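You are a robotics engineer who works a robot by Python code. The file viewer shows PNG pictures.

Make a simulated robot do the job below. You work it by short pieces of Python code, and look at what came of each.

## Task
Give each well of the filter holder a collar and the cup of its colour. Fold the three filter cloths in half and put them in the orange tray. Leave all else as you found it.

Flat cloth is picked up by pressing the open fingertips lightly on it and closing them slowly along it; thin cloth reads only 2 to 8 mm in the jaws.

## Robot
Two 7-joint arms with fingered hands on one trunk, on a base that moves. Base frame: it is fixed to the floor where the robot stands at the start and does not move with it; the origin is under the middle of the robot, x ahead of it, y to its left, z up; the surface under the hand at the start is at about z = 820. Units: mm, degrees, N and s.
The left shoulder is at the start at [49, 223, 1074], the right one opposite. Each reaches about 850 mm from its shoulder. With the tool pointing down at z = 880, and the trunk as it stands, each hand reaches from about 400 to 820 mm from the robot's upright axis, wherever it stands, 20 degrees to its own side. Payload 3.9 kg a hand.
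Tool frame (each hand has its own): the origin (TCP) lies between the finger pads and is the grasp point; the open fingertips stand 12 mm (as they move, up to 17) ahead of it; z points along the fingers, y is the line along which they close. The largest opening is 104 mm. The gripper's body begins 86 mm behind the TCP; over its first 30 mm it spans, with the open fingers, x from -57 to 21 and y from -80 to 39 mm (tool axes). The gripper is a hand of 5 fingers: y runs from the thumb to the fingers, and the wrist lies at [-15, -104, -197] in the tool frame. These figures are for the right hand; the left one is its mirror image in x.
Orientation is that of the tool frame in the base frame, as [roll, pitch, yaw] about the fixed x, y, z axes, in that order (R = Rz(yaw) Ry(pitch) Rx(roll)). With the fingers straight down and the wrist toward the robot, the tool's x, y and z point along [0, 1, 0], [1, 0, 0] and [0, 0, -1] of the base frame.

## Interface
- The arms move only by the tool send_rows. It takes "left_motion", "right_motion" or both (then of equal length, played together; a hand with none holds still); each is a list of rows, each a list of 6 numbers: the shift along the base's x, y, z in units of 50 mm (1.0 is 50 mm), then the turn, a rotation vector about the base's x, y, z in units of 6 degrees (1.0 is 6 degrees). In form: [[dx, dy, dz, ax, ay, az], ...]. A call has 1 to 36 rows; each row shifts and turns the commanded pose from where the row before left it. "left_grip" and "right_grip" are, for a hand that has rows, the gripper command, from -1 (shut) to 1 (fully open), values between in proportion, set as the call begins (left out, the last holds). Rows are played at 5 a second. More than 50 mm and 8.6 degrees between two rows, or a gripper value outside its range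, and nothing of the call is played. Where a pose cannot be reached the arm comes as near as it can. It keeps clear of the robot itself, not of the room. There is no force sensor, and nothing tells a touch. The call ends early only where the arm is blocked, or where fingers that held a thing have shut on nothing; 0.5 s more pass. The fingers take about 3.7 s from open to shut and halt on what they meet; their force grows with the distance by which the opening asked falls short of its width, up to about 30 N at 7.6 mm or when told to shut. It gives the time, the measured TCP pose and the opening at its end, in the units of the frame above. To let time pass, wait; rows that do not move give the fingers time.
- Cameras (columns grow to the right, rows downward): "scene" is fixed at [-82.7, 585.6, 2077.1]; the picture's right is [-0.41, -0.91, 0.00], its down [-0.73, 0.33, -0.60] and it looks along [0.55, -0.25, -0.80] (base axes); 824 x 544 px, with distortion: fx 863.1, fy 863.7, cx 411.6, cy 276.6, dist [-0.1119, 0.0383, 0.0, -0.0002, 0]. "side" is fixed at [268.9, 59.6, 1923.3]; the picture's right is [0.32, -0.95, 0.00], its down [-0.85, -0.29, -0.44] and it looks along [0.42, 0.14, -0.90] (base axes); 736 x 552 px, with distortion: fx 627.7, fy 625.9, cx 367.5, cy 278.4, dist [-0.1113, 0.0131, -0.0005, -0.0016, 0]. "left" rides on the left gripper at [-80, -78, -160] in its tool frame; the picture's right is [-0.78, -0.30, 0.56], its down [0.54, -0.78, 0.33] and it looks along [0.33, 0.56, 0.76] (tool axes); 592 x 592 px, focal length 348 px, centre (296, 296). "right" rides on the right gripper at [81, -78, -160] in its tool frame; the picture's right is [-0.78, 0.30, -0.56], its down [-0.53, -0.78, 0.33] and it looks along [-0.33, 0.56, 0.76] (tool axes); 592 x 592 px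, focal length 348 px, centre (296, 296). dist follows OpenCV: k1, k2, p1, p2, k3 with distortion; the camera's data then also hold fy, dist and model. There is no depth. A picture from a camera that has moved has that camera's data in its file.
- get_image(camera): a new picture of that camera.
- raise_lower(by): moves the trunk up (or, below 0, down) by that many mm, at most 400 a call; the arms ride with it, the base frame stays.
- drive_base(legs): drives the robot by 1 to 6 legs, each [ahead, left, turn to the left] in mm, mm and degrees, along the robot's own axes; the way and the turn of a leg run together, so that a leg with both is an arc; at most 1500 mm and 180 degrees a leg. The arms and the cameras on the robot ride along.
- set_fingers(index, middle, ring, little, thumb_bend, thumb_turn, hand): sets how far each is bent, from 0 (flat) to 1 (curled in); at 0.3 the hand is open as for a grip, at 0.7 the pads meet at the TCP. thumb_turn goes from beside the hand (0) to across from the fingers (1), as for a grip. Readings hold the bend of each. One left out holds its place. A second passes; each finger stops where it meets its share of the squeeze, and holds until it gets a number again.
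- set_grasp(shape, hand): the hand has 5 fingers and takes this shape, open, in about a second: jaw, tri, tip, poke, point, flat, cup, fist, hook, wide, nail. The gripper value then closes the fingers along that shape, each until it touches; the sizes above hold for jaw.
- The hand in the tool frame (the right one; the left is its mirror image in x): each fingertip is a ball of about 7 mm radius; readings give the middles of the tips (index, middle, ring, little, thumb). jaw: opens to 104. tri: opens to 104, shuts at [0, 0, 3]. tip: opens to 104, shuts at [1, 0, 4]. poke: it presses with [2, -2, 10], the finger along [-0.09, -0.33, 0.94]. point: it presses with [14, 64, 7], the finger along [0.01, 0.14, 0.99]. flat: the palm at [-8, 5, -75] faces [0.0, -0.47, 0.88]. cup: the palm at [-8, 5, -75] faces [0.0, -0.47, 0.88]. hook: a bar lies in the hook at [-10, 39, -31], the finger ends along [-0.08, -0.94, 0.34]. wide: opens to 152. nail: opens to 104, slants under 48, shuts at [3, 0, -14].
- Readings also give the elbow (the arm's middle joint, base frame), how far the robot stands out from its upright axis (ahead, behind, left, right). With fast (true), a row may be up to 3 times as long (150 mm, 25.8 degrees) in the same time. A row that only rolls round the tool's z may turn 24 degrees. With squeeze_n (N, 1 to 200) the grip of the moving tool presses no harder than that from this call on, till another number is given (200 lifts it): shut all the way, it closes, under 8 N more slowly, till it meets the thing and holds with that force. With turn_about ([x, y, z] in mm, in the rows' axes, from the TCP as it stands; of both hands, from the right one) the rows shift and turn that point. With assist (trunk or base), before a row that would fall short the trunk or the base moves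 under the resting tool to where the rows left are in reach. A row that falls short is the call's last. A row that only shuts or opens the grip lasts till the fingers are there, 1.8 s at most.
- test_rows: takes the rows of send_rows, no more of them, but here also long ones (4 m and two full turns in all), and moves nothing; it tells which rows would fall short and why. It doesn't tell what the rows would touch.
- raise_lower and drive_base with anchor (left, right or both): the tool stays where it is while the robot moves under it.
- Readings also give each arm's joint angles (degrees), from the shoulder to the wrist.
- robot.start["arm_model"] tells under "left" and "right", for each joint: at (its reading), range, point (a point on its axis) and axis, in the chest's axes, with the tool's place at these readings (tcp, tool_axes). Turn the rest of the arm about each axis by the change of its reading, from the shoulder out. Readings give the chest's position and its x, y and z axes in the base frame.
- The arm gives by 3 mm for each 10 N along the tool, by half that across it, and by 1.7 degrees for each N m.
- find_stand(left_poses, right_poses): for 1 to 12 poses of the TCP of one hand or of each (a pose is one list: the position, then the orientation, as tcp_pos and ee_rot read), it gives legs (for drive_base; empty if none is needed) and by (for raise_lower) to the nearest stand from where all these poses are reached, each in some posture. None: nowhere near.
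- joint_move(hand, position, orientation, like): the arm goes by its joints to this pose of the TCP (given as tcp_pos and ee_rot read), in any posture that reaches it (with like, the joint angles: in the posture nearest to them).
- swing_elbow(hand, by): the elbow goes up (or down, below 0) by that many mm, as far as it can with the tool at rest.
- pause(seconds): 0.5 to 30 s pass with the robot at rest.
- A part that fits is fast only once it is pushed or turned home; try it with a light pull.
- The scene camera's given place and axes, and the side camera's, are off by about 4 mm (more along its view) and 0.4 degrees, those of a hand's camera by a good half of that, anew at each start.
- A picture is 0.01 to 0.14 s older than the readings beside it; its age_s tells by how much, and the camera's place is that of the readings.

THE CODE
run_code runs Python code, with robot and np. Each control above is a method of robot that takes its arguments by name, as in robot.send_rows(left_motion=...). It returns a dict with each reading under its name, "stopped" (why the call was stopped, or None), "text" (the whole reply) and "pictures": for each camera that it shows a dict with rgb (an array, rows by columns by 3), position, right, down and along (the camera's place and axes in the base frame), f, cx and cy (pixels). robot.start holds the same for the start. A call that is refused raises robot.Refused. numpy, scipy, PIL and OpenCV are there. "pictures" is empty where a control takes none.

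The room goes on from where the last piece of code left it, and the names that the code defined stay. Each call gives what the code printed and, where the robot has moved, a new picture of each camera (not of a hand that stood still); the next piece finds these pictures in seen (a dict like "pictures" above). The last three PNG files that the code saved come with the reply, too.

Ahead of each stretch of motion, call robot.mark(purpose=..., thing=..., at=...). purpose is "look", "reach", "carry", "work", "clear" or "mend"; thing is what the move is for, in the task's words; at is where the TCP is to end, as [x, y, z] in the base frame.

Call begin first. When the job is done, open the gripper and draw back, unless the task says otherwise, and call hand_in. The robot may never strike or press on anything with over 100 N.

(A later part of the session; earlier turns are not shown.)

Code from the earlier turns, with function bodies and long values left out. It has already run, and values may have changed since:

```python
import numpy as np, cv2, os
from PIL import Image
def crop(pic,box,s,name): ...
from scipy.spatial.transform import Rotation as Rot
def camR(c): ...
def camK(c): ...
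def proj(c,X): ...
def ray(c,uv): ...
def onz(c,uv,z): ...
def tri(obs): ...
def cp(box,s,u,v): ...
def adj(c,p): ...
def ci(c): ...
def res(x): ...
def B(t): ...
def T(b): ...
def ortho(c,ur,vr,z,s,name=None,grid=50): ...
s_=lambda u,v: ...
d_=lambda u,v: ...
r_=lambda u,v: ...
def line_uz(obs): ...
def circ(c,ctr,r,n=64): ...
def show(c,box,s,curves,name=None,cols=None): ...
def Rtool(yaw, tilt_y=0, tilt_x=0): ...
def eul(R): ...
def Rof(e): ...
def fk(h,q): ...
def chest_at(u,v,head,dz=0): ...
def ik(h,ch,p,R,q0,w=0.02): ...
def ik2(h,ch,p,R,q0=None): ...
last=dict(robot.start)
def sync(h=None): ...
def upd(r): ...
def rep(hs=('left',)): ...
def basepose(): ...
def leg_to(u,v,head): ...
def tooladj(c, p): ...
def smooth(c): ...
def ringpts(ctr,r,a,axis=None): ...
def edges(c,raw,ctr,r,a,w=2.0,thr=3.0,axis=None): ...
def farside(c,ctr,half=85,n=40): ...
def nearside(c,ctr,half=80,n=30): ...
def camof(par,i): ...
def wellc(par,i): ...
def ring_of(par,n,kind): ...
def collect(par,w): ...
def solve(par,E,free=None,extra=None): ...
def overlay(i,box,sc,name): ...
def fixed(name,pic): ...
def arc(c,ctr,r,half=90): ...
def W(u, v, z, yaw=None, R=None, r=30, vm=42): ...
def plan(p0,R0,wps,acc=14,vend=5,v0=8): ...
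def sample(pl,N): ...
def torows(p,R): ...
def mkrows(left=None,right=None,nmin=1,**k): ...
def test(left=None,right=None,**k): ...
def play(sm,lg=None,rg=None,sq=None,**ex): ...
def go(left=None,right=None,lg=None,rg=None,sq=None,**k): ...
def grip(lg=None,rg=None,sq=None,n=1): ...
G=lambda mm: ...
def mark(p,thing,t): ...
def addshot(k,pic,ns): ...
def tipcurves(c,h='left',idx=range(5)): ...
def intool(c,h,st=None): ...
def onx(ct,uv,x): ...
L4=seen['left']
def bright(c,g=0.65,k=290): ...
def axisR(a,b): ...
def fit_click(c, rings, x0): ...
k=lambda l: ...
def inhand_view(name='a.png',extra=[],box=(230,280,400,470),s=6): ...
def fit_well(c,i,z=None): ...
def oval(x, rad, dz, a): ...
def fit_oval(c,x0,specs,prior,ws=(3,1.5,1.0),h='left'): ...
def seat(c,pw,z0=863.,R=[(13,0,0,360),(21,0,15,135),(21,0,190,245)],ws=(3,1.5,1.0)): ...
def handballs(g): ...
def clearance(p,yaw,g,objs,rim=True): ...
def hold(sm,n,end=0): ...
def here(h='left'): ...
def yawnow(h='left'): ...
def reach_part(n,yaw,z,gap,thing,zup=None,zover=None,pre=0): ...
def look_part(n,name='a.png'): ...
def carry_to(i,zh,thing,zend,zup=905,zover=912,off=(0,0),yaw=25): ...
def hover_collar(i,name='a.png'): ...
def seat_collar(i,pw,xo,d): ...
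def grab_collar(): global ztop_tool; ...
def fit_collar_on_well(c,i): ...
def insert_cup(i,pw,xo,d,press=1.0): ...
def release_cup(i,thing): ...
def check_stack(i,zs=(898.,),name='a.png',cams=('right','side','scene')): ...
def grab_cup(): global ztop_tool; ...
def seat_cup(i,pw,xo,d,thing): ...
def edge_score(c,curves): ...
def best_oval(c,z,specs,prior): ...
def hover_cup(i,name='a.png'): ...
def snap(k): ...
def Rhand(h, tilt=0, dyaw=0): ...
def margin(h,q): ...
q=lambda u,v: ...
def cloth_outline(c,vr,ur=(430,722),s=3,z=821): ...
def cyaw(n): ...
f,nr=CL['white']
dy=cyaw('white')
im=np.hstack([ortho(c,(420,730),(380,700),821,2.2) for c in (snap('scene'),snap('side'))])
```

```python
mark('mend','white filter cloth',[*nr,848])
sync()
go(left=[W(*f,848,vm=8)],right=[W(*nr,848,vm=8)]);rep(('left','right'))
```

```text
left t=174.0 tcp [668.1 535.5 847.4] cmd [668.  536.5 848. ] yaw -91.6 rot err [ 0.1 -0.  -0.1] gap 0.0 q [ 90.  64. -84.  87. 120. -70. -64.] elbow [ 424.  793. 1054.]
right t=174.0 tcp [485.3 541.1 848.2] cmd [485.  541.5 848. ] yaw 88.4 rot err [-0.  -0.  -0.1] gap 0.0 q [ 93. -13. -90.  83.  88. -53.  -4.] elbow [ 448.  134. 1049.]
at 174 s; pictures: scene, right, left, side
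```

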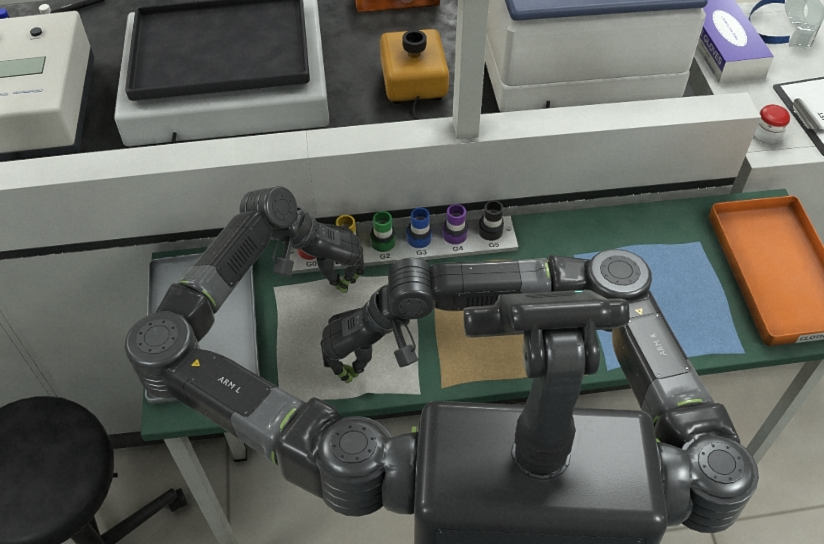

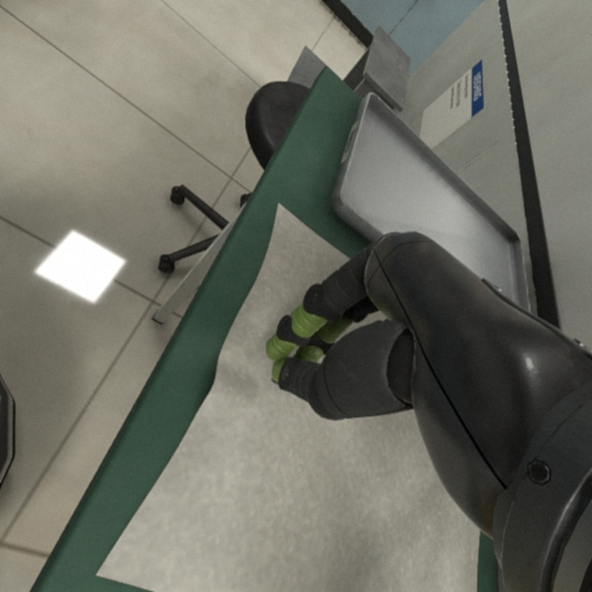

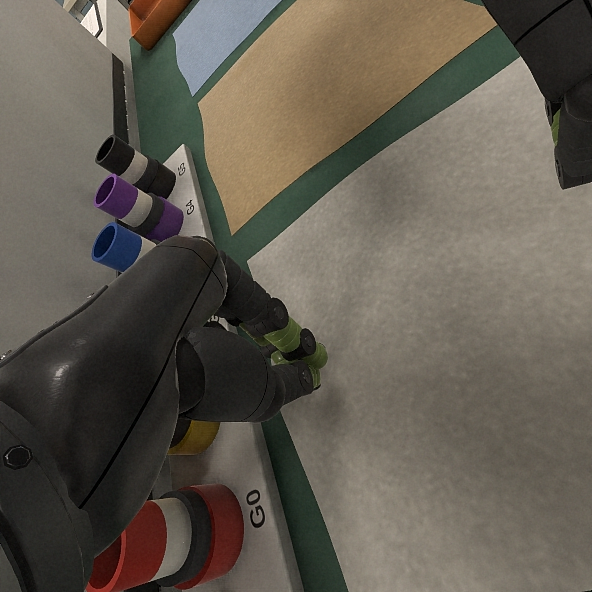

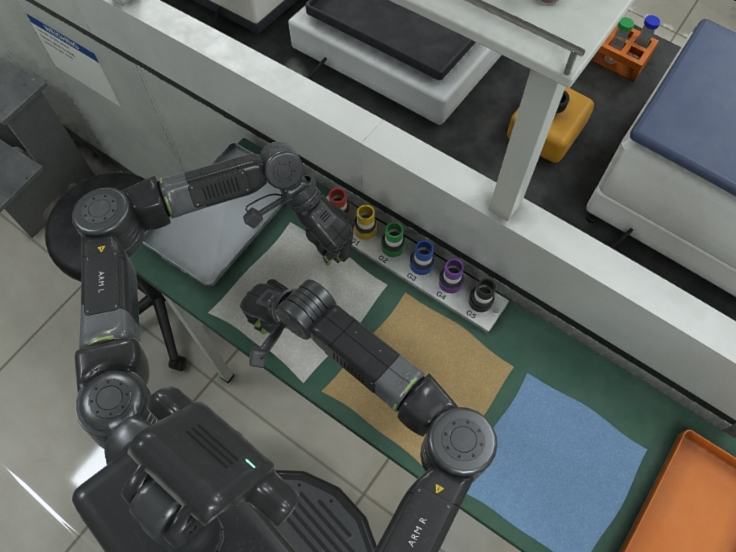

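```python
Rc=snap('right');Lc=snap('left')
ortho(bright(Rc,0.9,265),(425,530),(400,690),821,5,'a.png',grid=25)
ortho(bright(Lc,0.9,265),(560,725),(400,690),821,5,'b.png',grid=25)
# outlines of the untouched tan cloth, for the size of its facets
im=ortho(bright(fixed('left',L4),0.9,265),(430,720),(560,690),821,4,grid=25);Image.fromarray(np.rot90(im)).save('c.png')
```

```text
at 176 s; pictures: a.png, b.png, c.png
```

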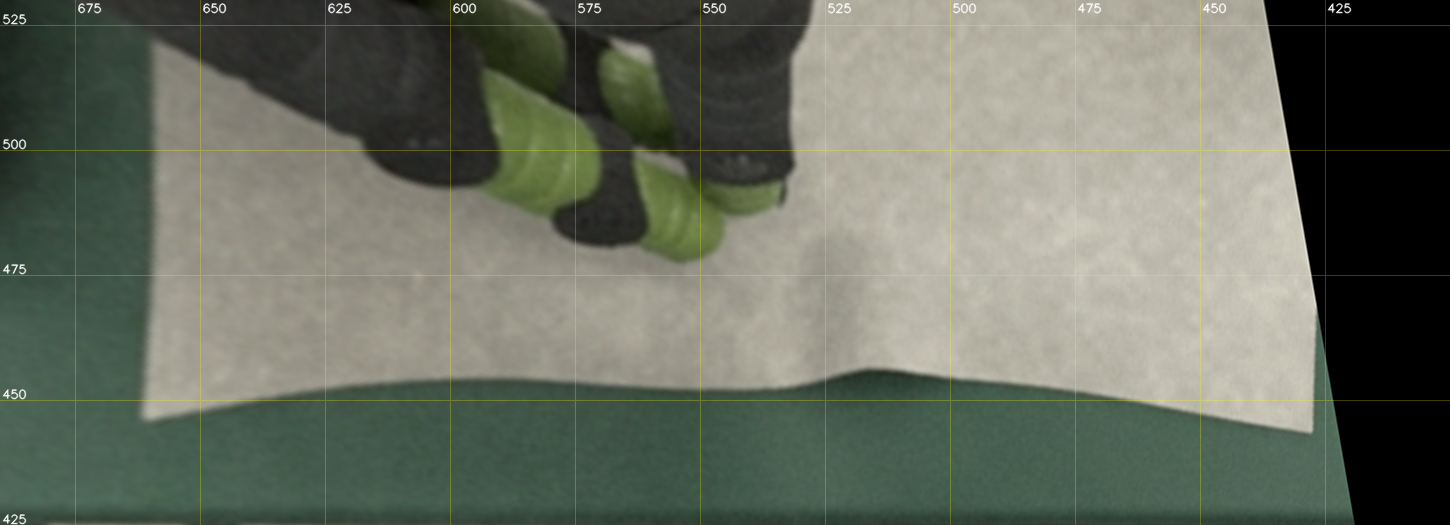

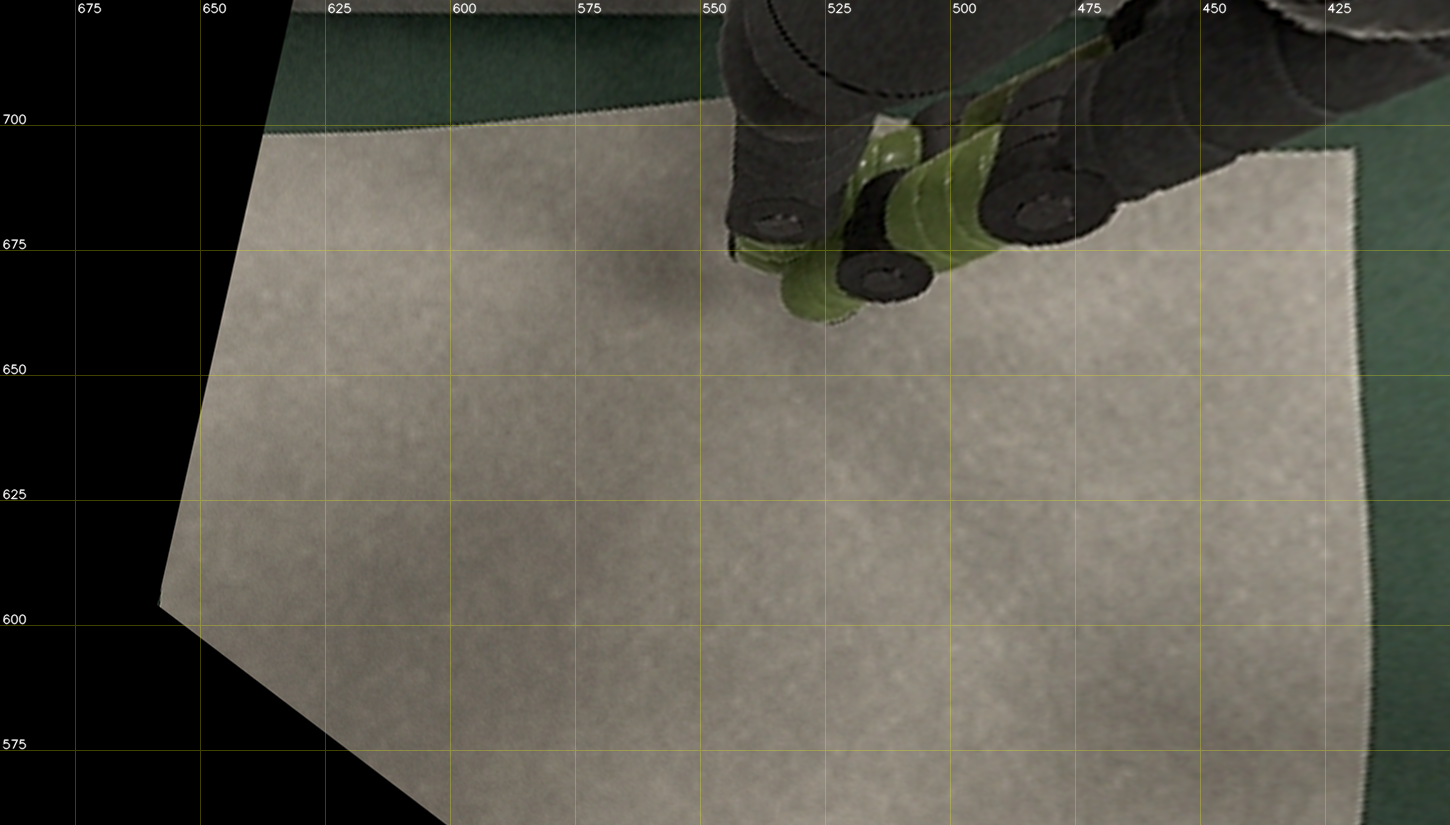

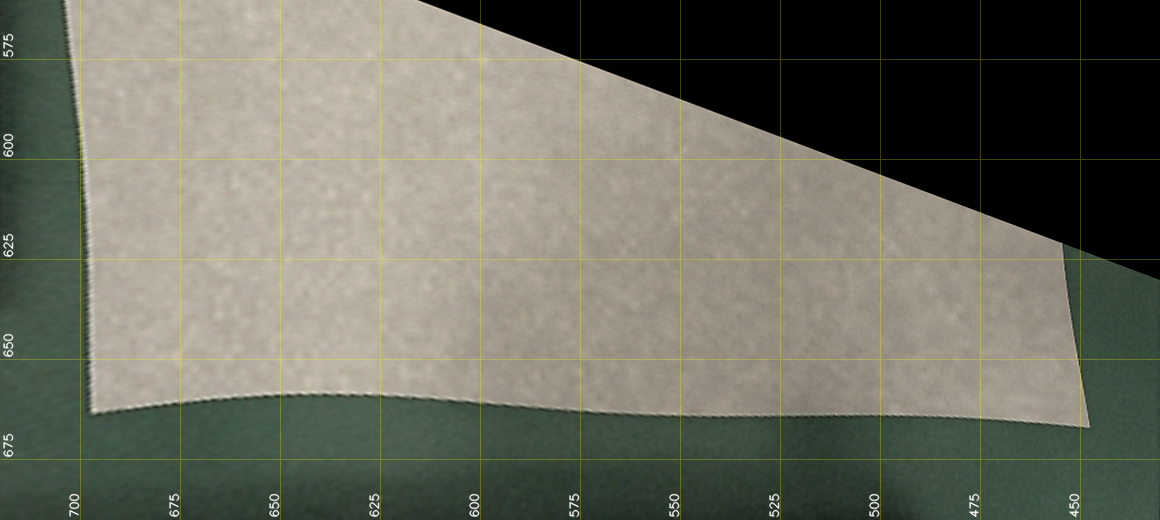

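```python
mark('mend','white filter cloth',[*nr,830.5])
upd(robot.set_grasp(shape='tri',hand='left'));upd(robot.set_grasp(shape='tri',hand='right'));sync()
f,nr=(668,536.0),(485,543.5)
go(left=[W(*f,838,vm=10,r=2),W(*f,830,vm=4)],right=[W(*nr,838,vm=10,r=2),W(*nr,830,vm=4)],vend=2.5);rep(('left','right'));print(last['left_fingertips'],last['right_fingertips'])
mark('work','white filter cloth',[*nr,831])
grip(lg=G(62),rg=G(62),sq=7);rep(('left','right'));print(last['left_fingertips'],last['right_fingertips'])
```

```text
left t=179.3 tcp [668.  536.1 831.4] cmd [668. 536. 830.] yaw -91.5 rot err [-0.2  0.1  0. ] gap 97.5 q [ 88.  64. -84.  87. 119. -68. -65.] elbow [ 423.  791. 1048.]
right t=179.3 tcp [484.2 543.  831.7] cmd [485.  543.5 830. ] yaw 88.5 rot err [ 0.3 -0.2  0.1] gap 98.2 q [ 91. -13. -92.  83.  87. -51.  -5.] elbow [ 448.  136. 1038.]
[[-9.1, 53.9, 4.4], [8.5, 59.1, 4.1], [25.2, -6.7, -56.6], [37.7, -7.9, -61.3], [-0.6, -59.6, 2.1]] [[9.4, 59.1, 2.9], [-9.7, 58.7, 3.7], [-25.1, -7.4, -55.0], [-37.3, -7.5, -61.5], [-0.5, -59.9, 1.2]]
left t=181.1 tcp [668.  535.8 831.7] cmd [668. 536. 830.] yaw -91.6 rot err [ 0.  -0.  -0.1] gap 51.3 q [ 88.  64. -84.  87. 119. -69. -65.] elbow [ 424.  792. 1049.]
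right t=181.1 tcp [484.1 542.7 832.4] cmd [485.  543.5 830. ] yaw 88.4 rot err [0. 0. 0.] gap 54.7 q [ 92. -13. -92.  83.  87. -52.  -5.] elbow [ 448.  136. 1039.]
[[-7.8, 31.3, 4.1], [8.9, 34.9, 4.6], [24.6, -7.0, -62.5], [35.8, -6.8, -67.0], [-0.2, -30.9, 2.0]] [[8.7, 32.8, 3.2], [-9.5, 36.3, 4.1], [-24.9, -7.2, -60.9], [-36.5, -6.0, -66.9], [-0.3, -33.7, 2.9]]
at 181 s; pictures: scene, right, left, side
```

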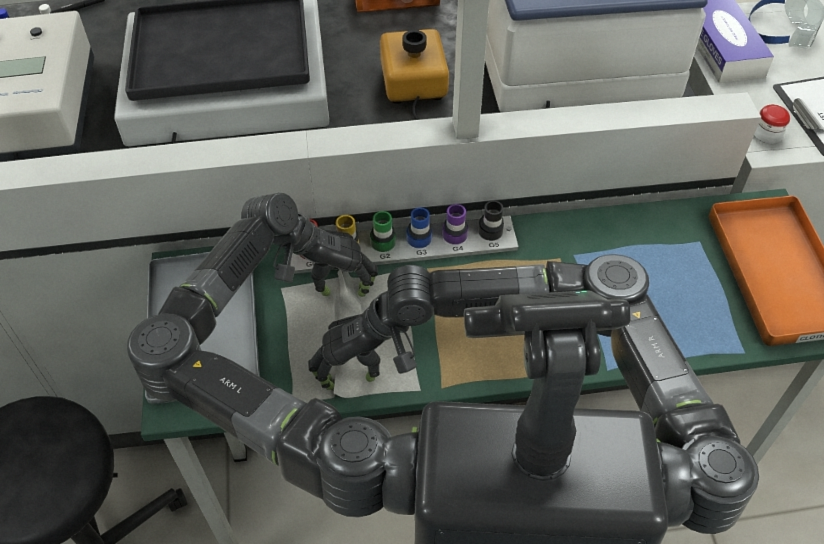

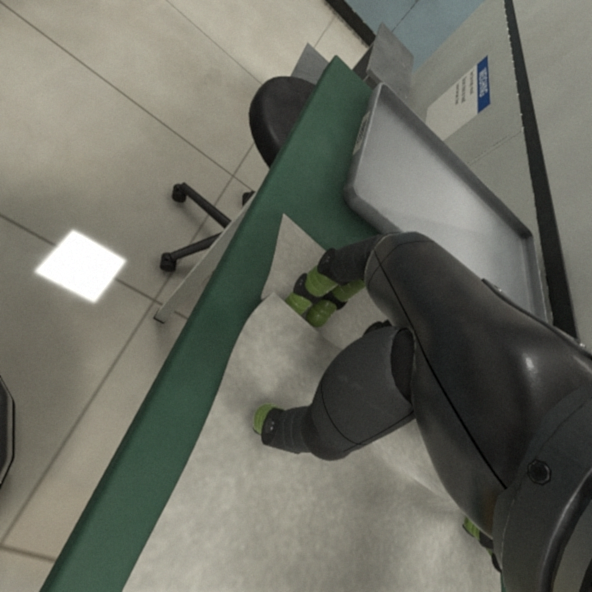

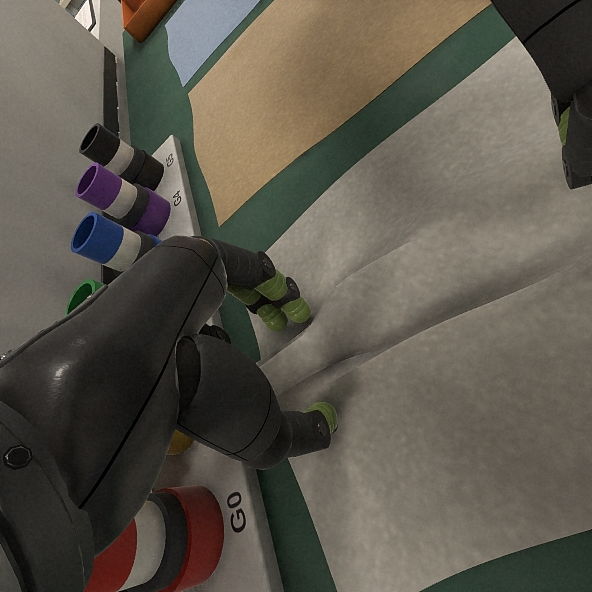

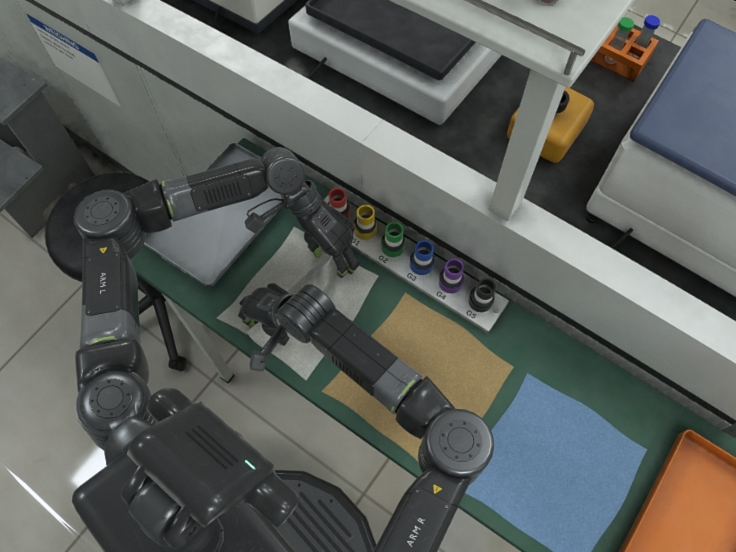

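```python
im=np.hstack([ortho(c,(420,730),(380,700),821,2.2) for c in (snap('scene'),snap('side'))]);Image.fromarray(im).save('c.png')
crop(bright(snap('left'),0.8,270),(200,200,592,520),3,'a.png');crop(bright(snap('right'),0.8,270),(150,190,400,500),3.5,'b.png')
```

```text
at 181 s; pictures: c.png, a.png, b.png
```

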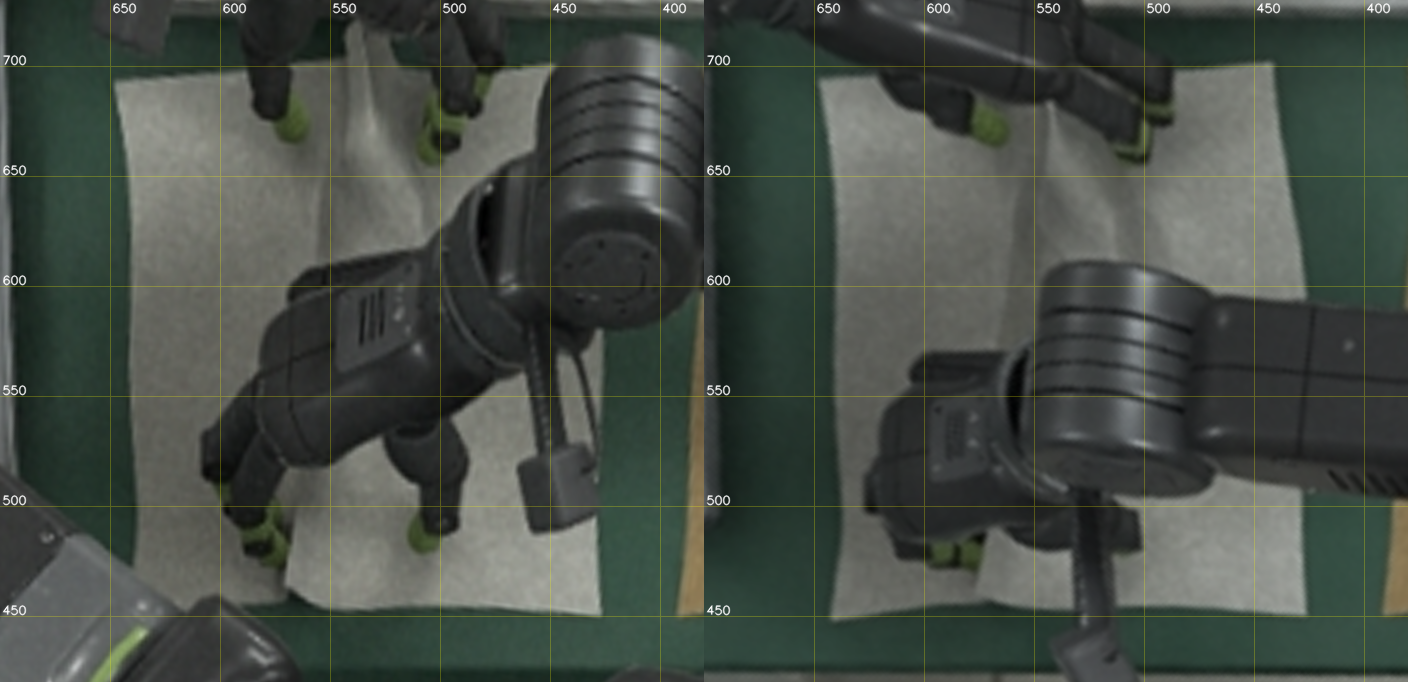

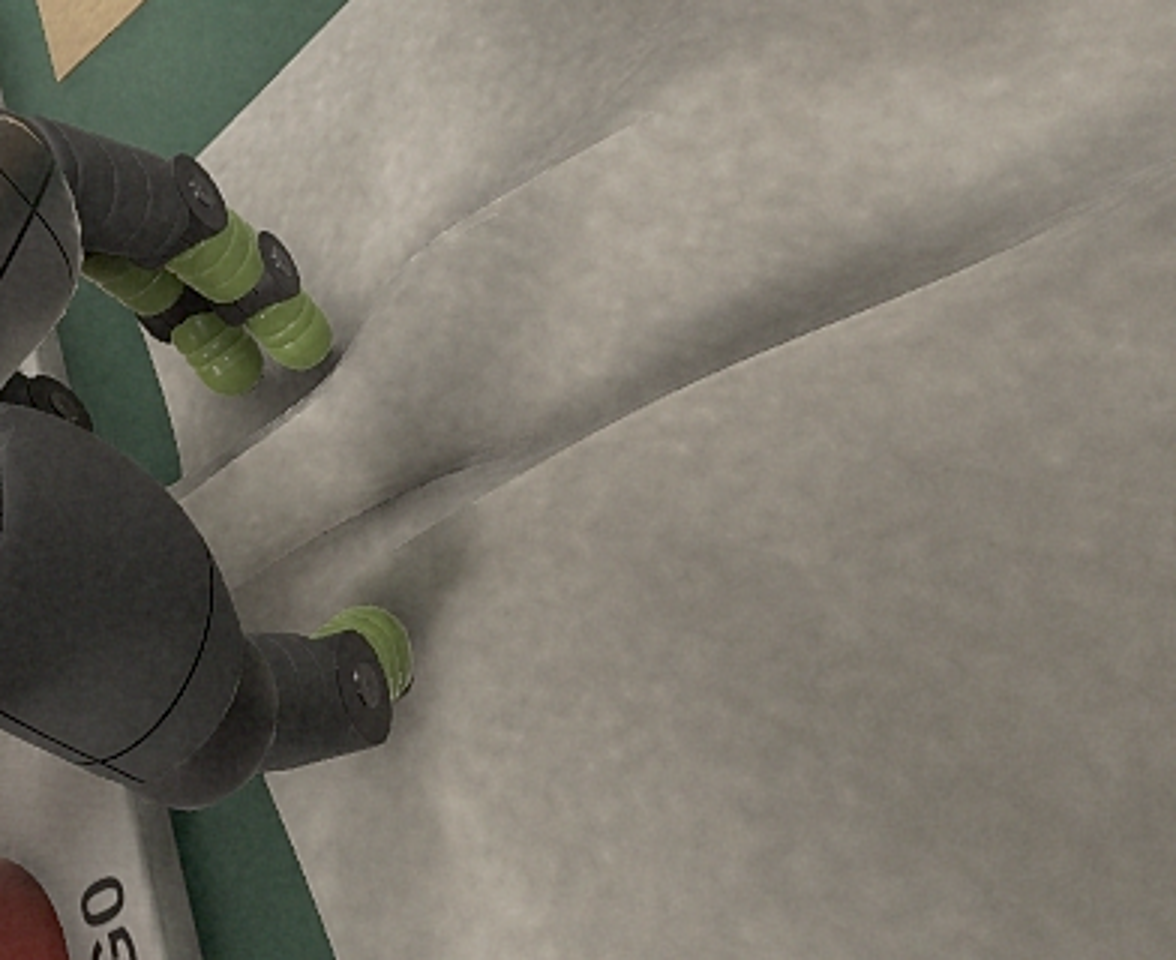

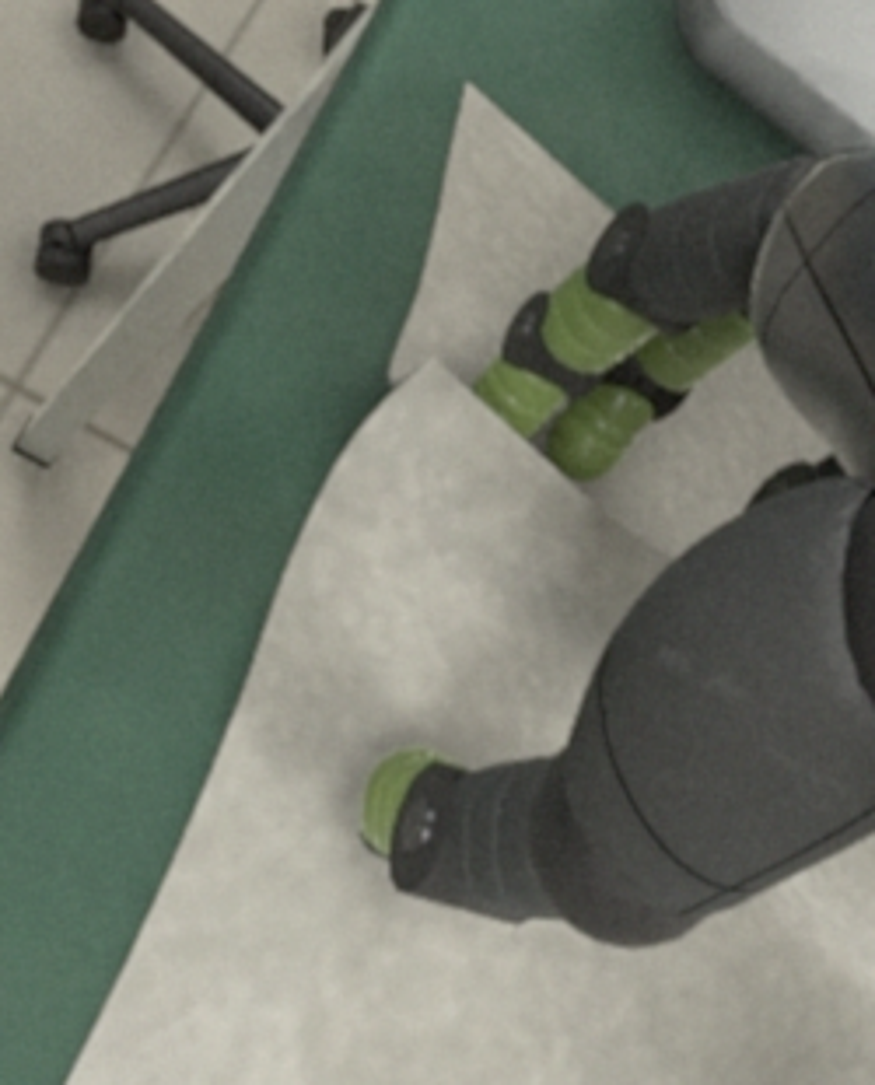

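```python
def lean(h,deg,tilt=0,dy=0): return Rhand(h,tilt,dy)@Rot.from_euler('x',-deg,degrees=True).as_matrix()
go(left=[W(*f,830.8,R=lean('left',3,0,dy))],right=[W(*nr,830.8,R=lean('right',3,0,dy))],vend=8,nmin=2);rep(('left','right'))
grip(lg=G(28),rg=G(28),sq=7);rep(('left','right'));print(last['left_fingertips'],last['right_fingertips'])
im=np.hstack([ortho(c,(420,730),(380,700),821,2.2) for c in (snap('scene'),snap('side'))]);Image.fromarray(im).save('c.png')
crop(bright(snap('left'),0.8,270),(200,200,592,520),2.6,'a.png');crop(bright(snap('right'),0.8,270),(150,190,400,500),3,'b.png')
```

```text
left t=182.2 tcp [668.1 534.2 833.6] cmd [668.  536.  830.8] yaw -91.6 rot err [-0.3 -0.1 -0. ] gap 59.1 q [ 87.  65. -83.  86. 122. -68. -67.] elbow [ 420.  795. 1046.]
right t=182.2 tcp [483.9 542.4 833.8] cmd [485.  543.5 830.8] yaw 88.5 rot err [-0.6  0.1  0.1] gap 53.4 q [ 91. -12. -92.  84.  86. -50.  -5.] elbow [ 448.  129. 1034.]
left t=183.8 tcp [668.2 536.2 831.8] cmd [668.  536.  830.8] yaw -91.5 rot err [-0.1 -0.1  0.1] gap 24.9 q [ 86.  65. -83.  86. 122. -68. -68.] elbow [ 419.  794. 1046.]
right t=183.8 tcp [484.6 541.7 832.9] cmd [485.  543.5 830.8] yaw 88.5 rot err [-0.6  0.1  0.1] gap 28.9 q [ 91. -12. -92.  84.  86. -50.  -5.] elbow [ 448.  128. 1034.]
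[[-8.3, 12.1, 1.7], [8.5, 12.5, 2.1], [25.0, -7.4, -61.6], [36.3, -8.0, -67.1], [-1.0, -19.7, 2.5]] [[8.3, 18.3, 3.3], [-9.0, 20.6, 3.0], [-25.3, -4.9, -64.9], [-36.8, -4.9, -70.1], [0.6, -19.2, 1.5]]
at 185 s; pictures: scene, right, left, side, c.png, a.png, b.png
```

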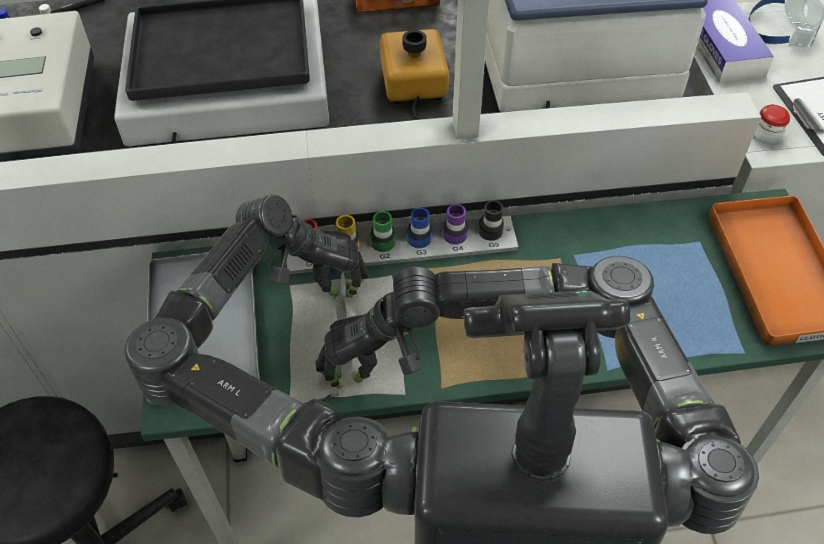

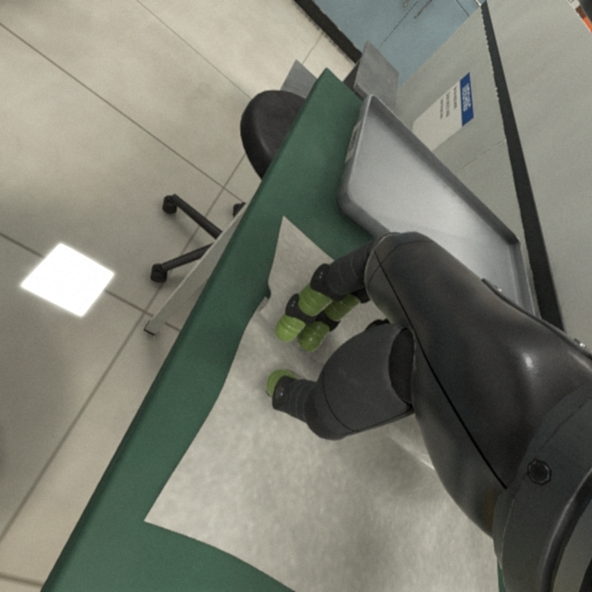

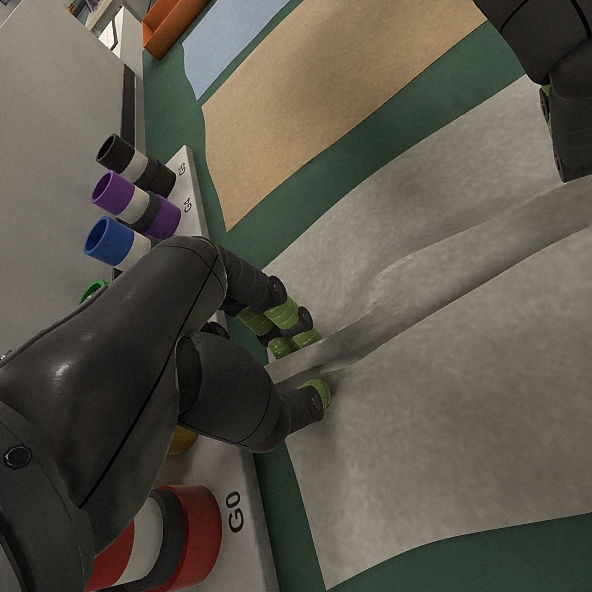

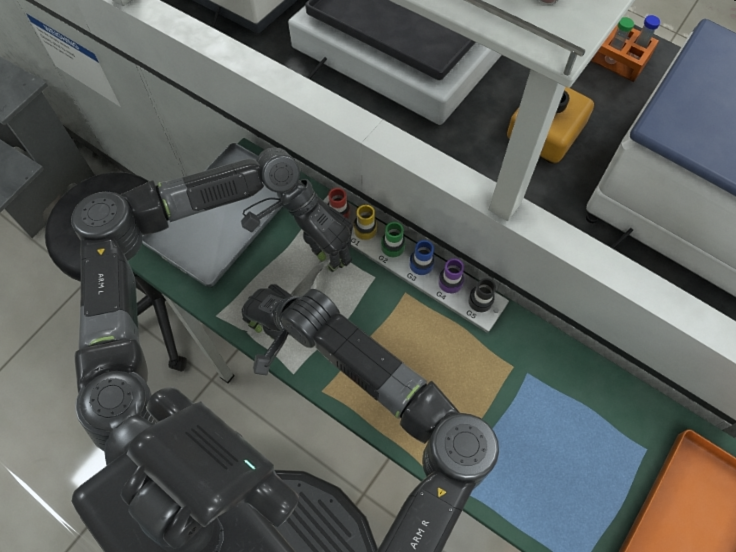

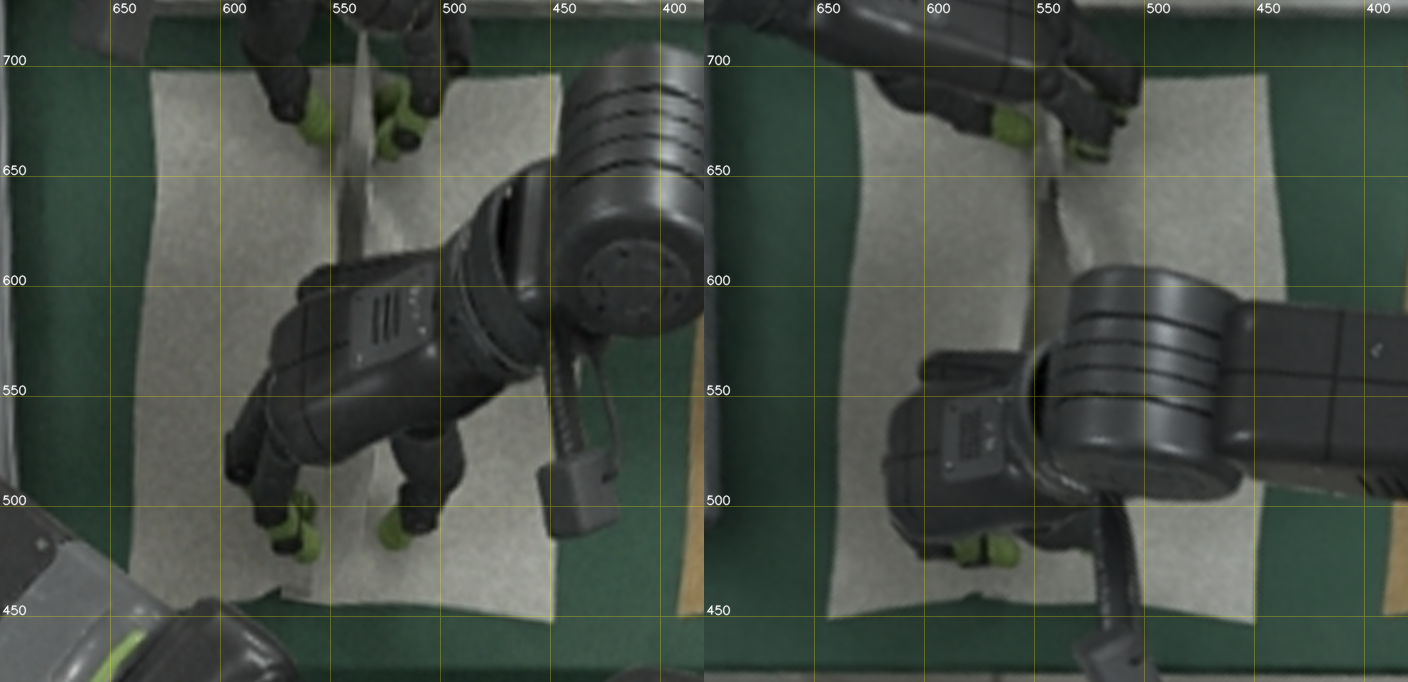

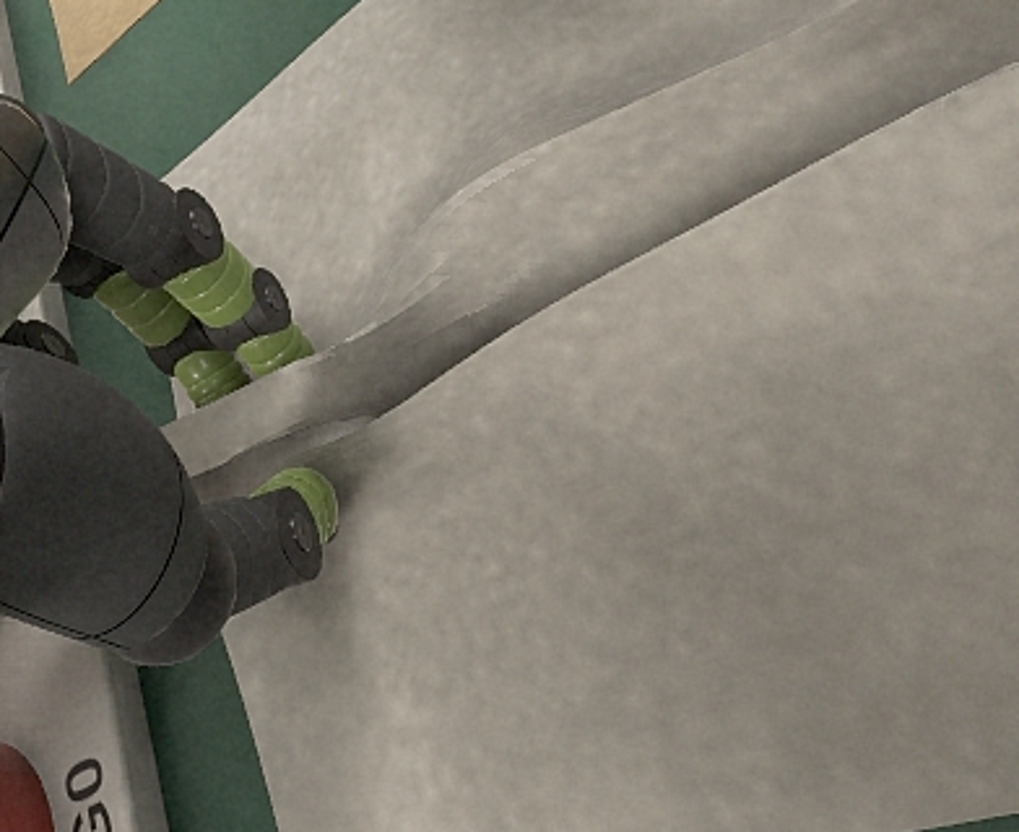

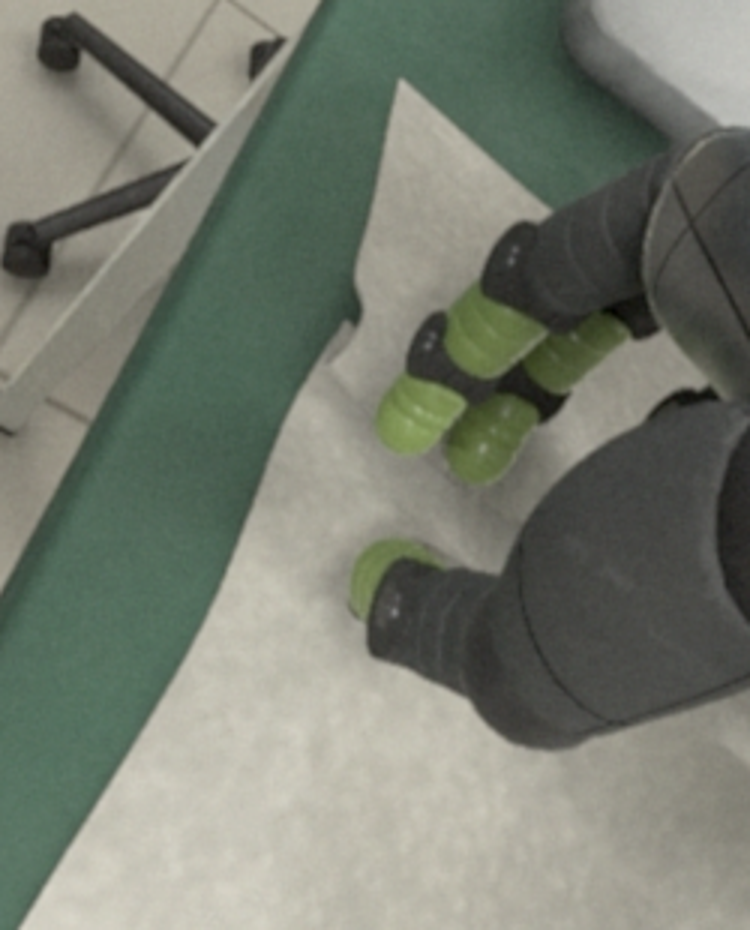

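```python
mark('mend','white filter cloth',[*nr,830])
def go_ok(*a,**k):
    try: return go(*a,**k)
    except RuntimeError: pass
r=go_ok(left=[W(*f,831.3,R=lean('left',1,0,dy))],right=[W(*nr,830,R=lean('right',0.7,0,dy))],lg=-1,rg=G(88),sq=12,nmin=11);rep(('left','right'));print(last['left_fingertips'],last['right_fingertips'])
def clothviews(vr=(380,700),ur=(420,730)):
    im=np.hstack([ortho(c,ur,vr,821,2.2) for c in (snap('scene'),snap('side'))]);Image.fromarray(im).save('c.png')
    crop(bright(snap('left'),0.8,270),(200,200,592,520),2.6,'a.png');crop(bright(snap('right'),0.8,270),(150,190,400,520),3,'b.png')
clothviews()
```

```text
left t=187.6 tcp [668.1 535.4 833.5] cmd [668.  536.  831.3] yaw -91.6 rot err [-0.2 -0.3 -0. ] gap 2.1 q [ 88.  64. -83.  87. 120. -68. -66.] elbow [ 422.  793. 1048.]
right t=187.6 tcp [484.7 542.6 831.8] cmd [485.  543.5 830. ] yaw 88.3 rot err [ 0.1 -0.1 -0.1] gap 84.2 q [ 91. -13. -92.  83.  86. -51.  -5.] elbow [ 447.  135. 1037.]
[[-9.4, 2.5, 3.4], [9.0, 2.8, 3.1], [25.1, -4.3, -66.2], [36.5, -4.6, -70.0], [0.4, -11.2, 1.3]] [[8.9, 43.3, 4.6], [-8.7, 42.9, 4.0], [-24.4, -7.2, -59.0], [-35.8, -7.6, -64.8], [0.5, -53.0, 3.4]]
at 188 s; pictures: scene, right, left, side, c.png, a.png, b.png
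```

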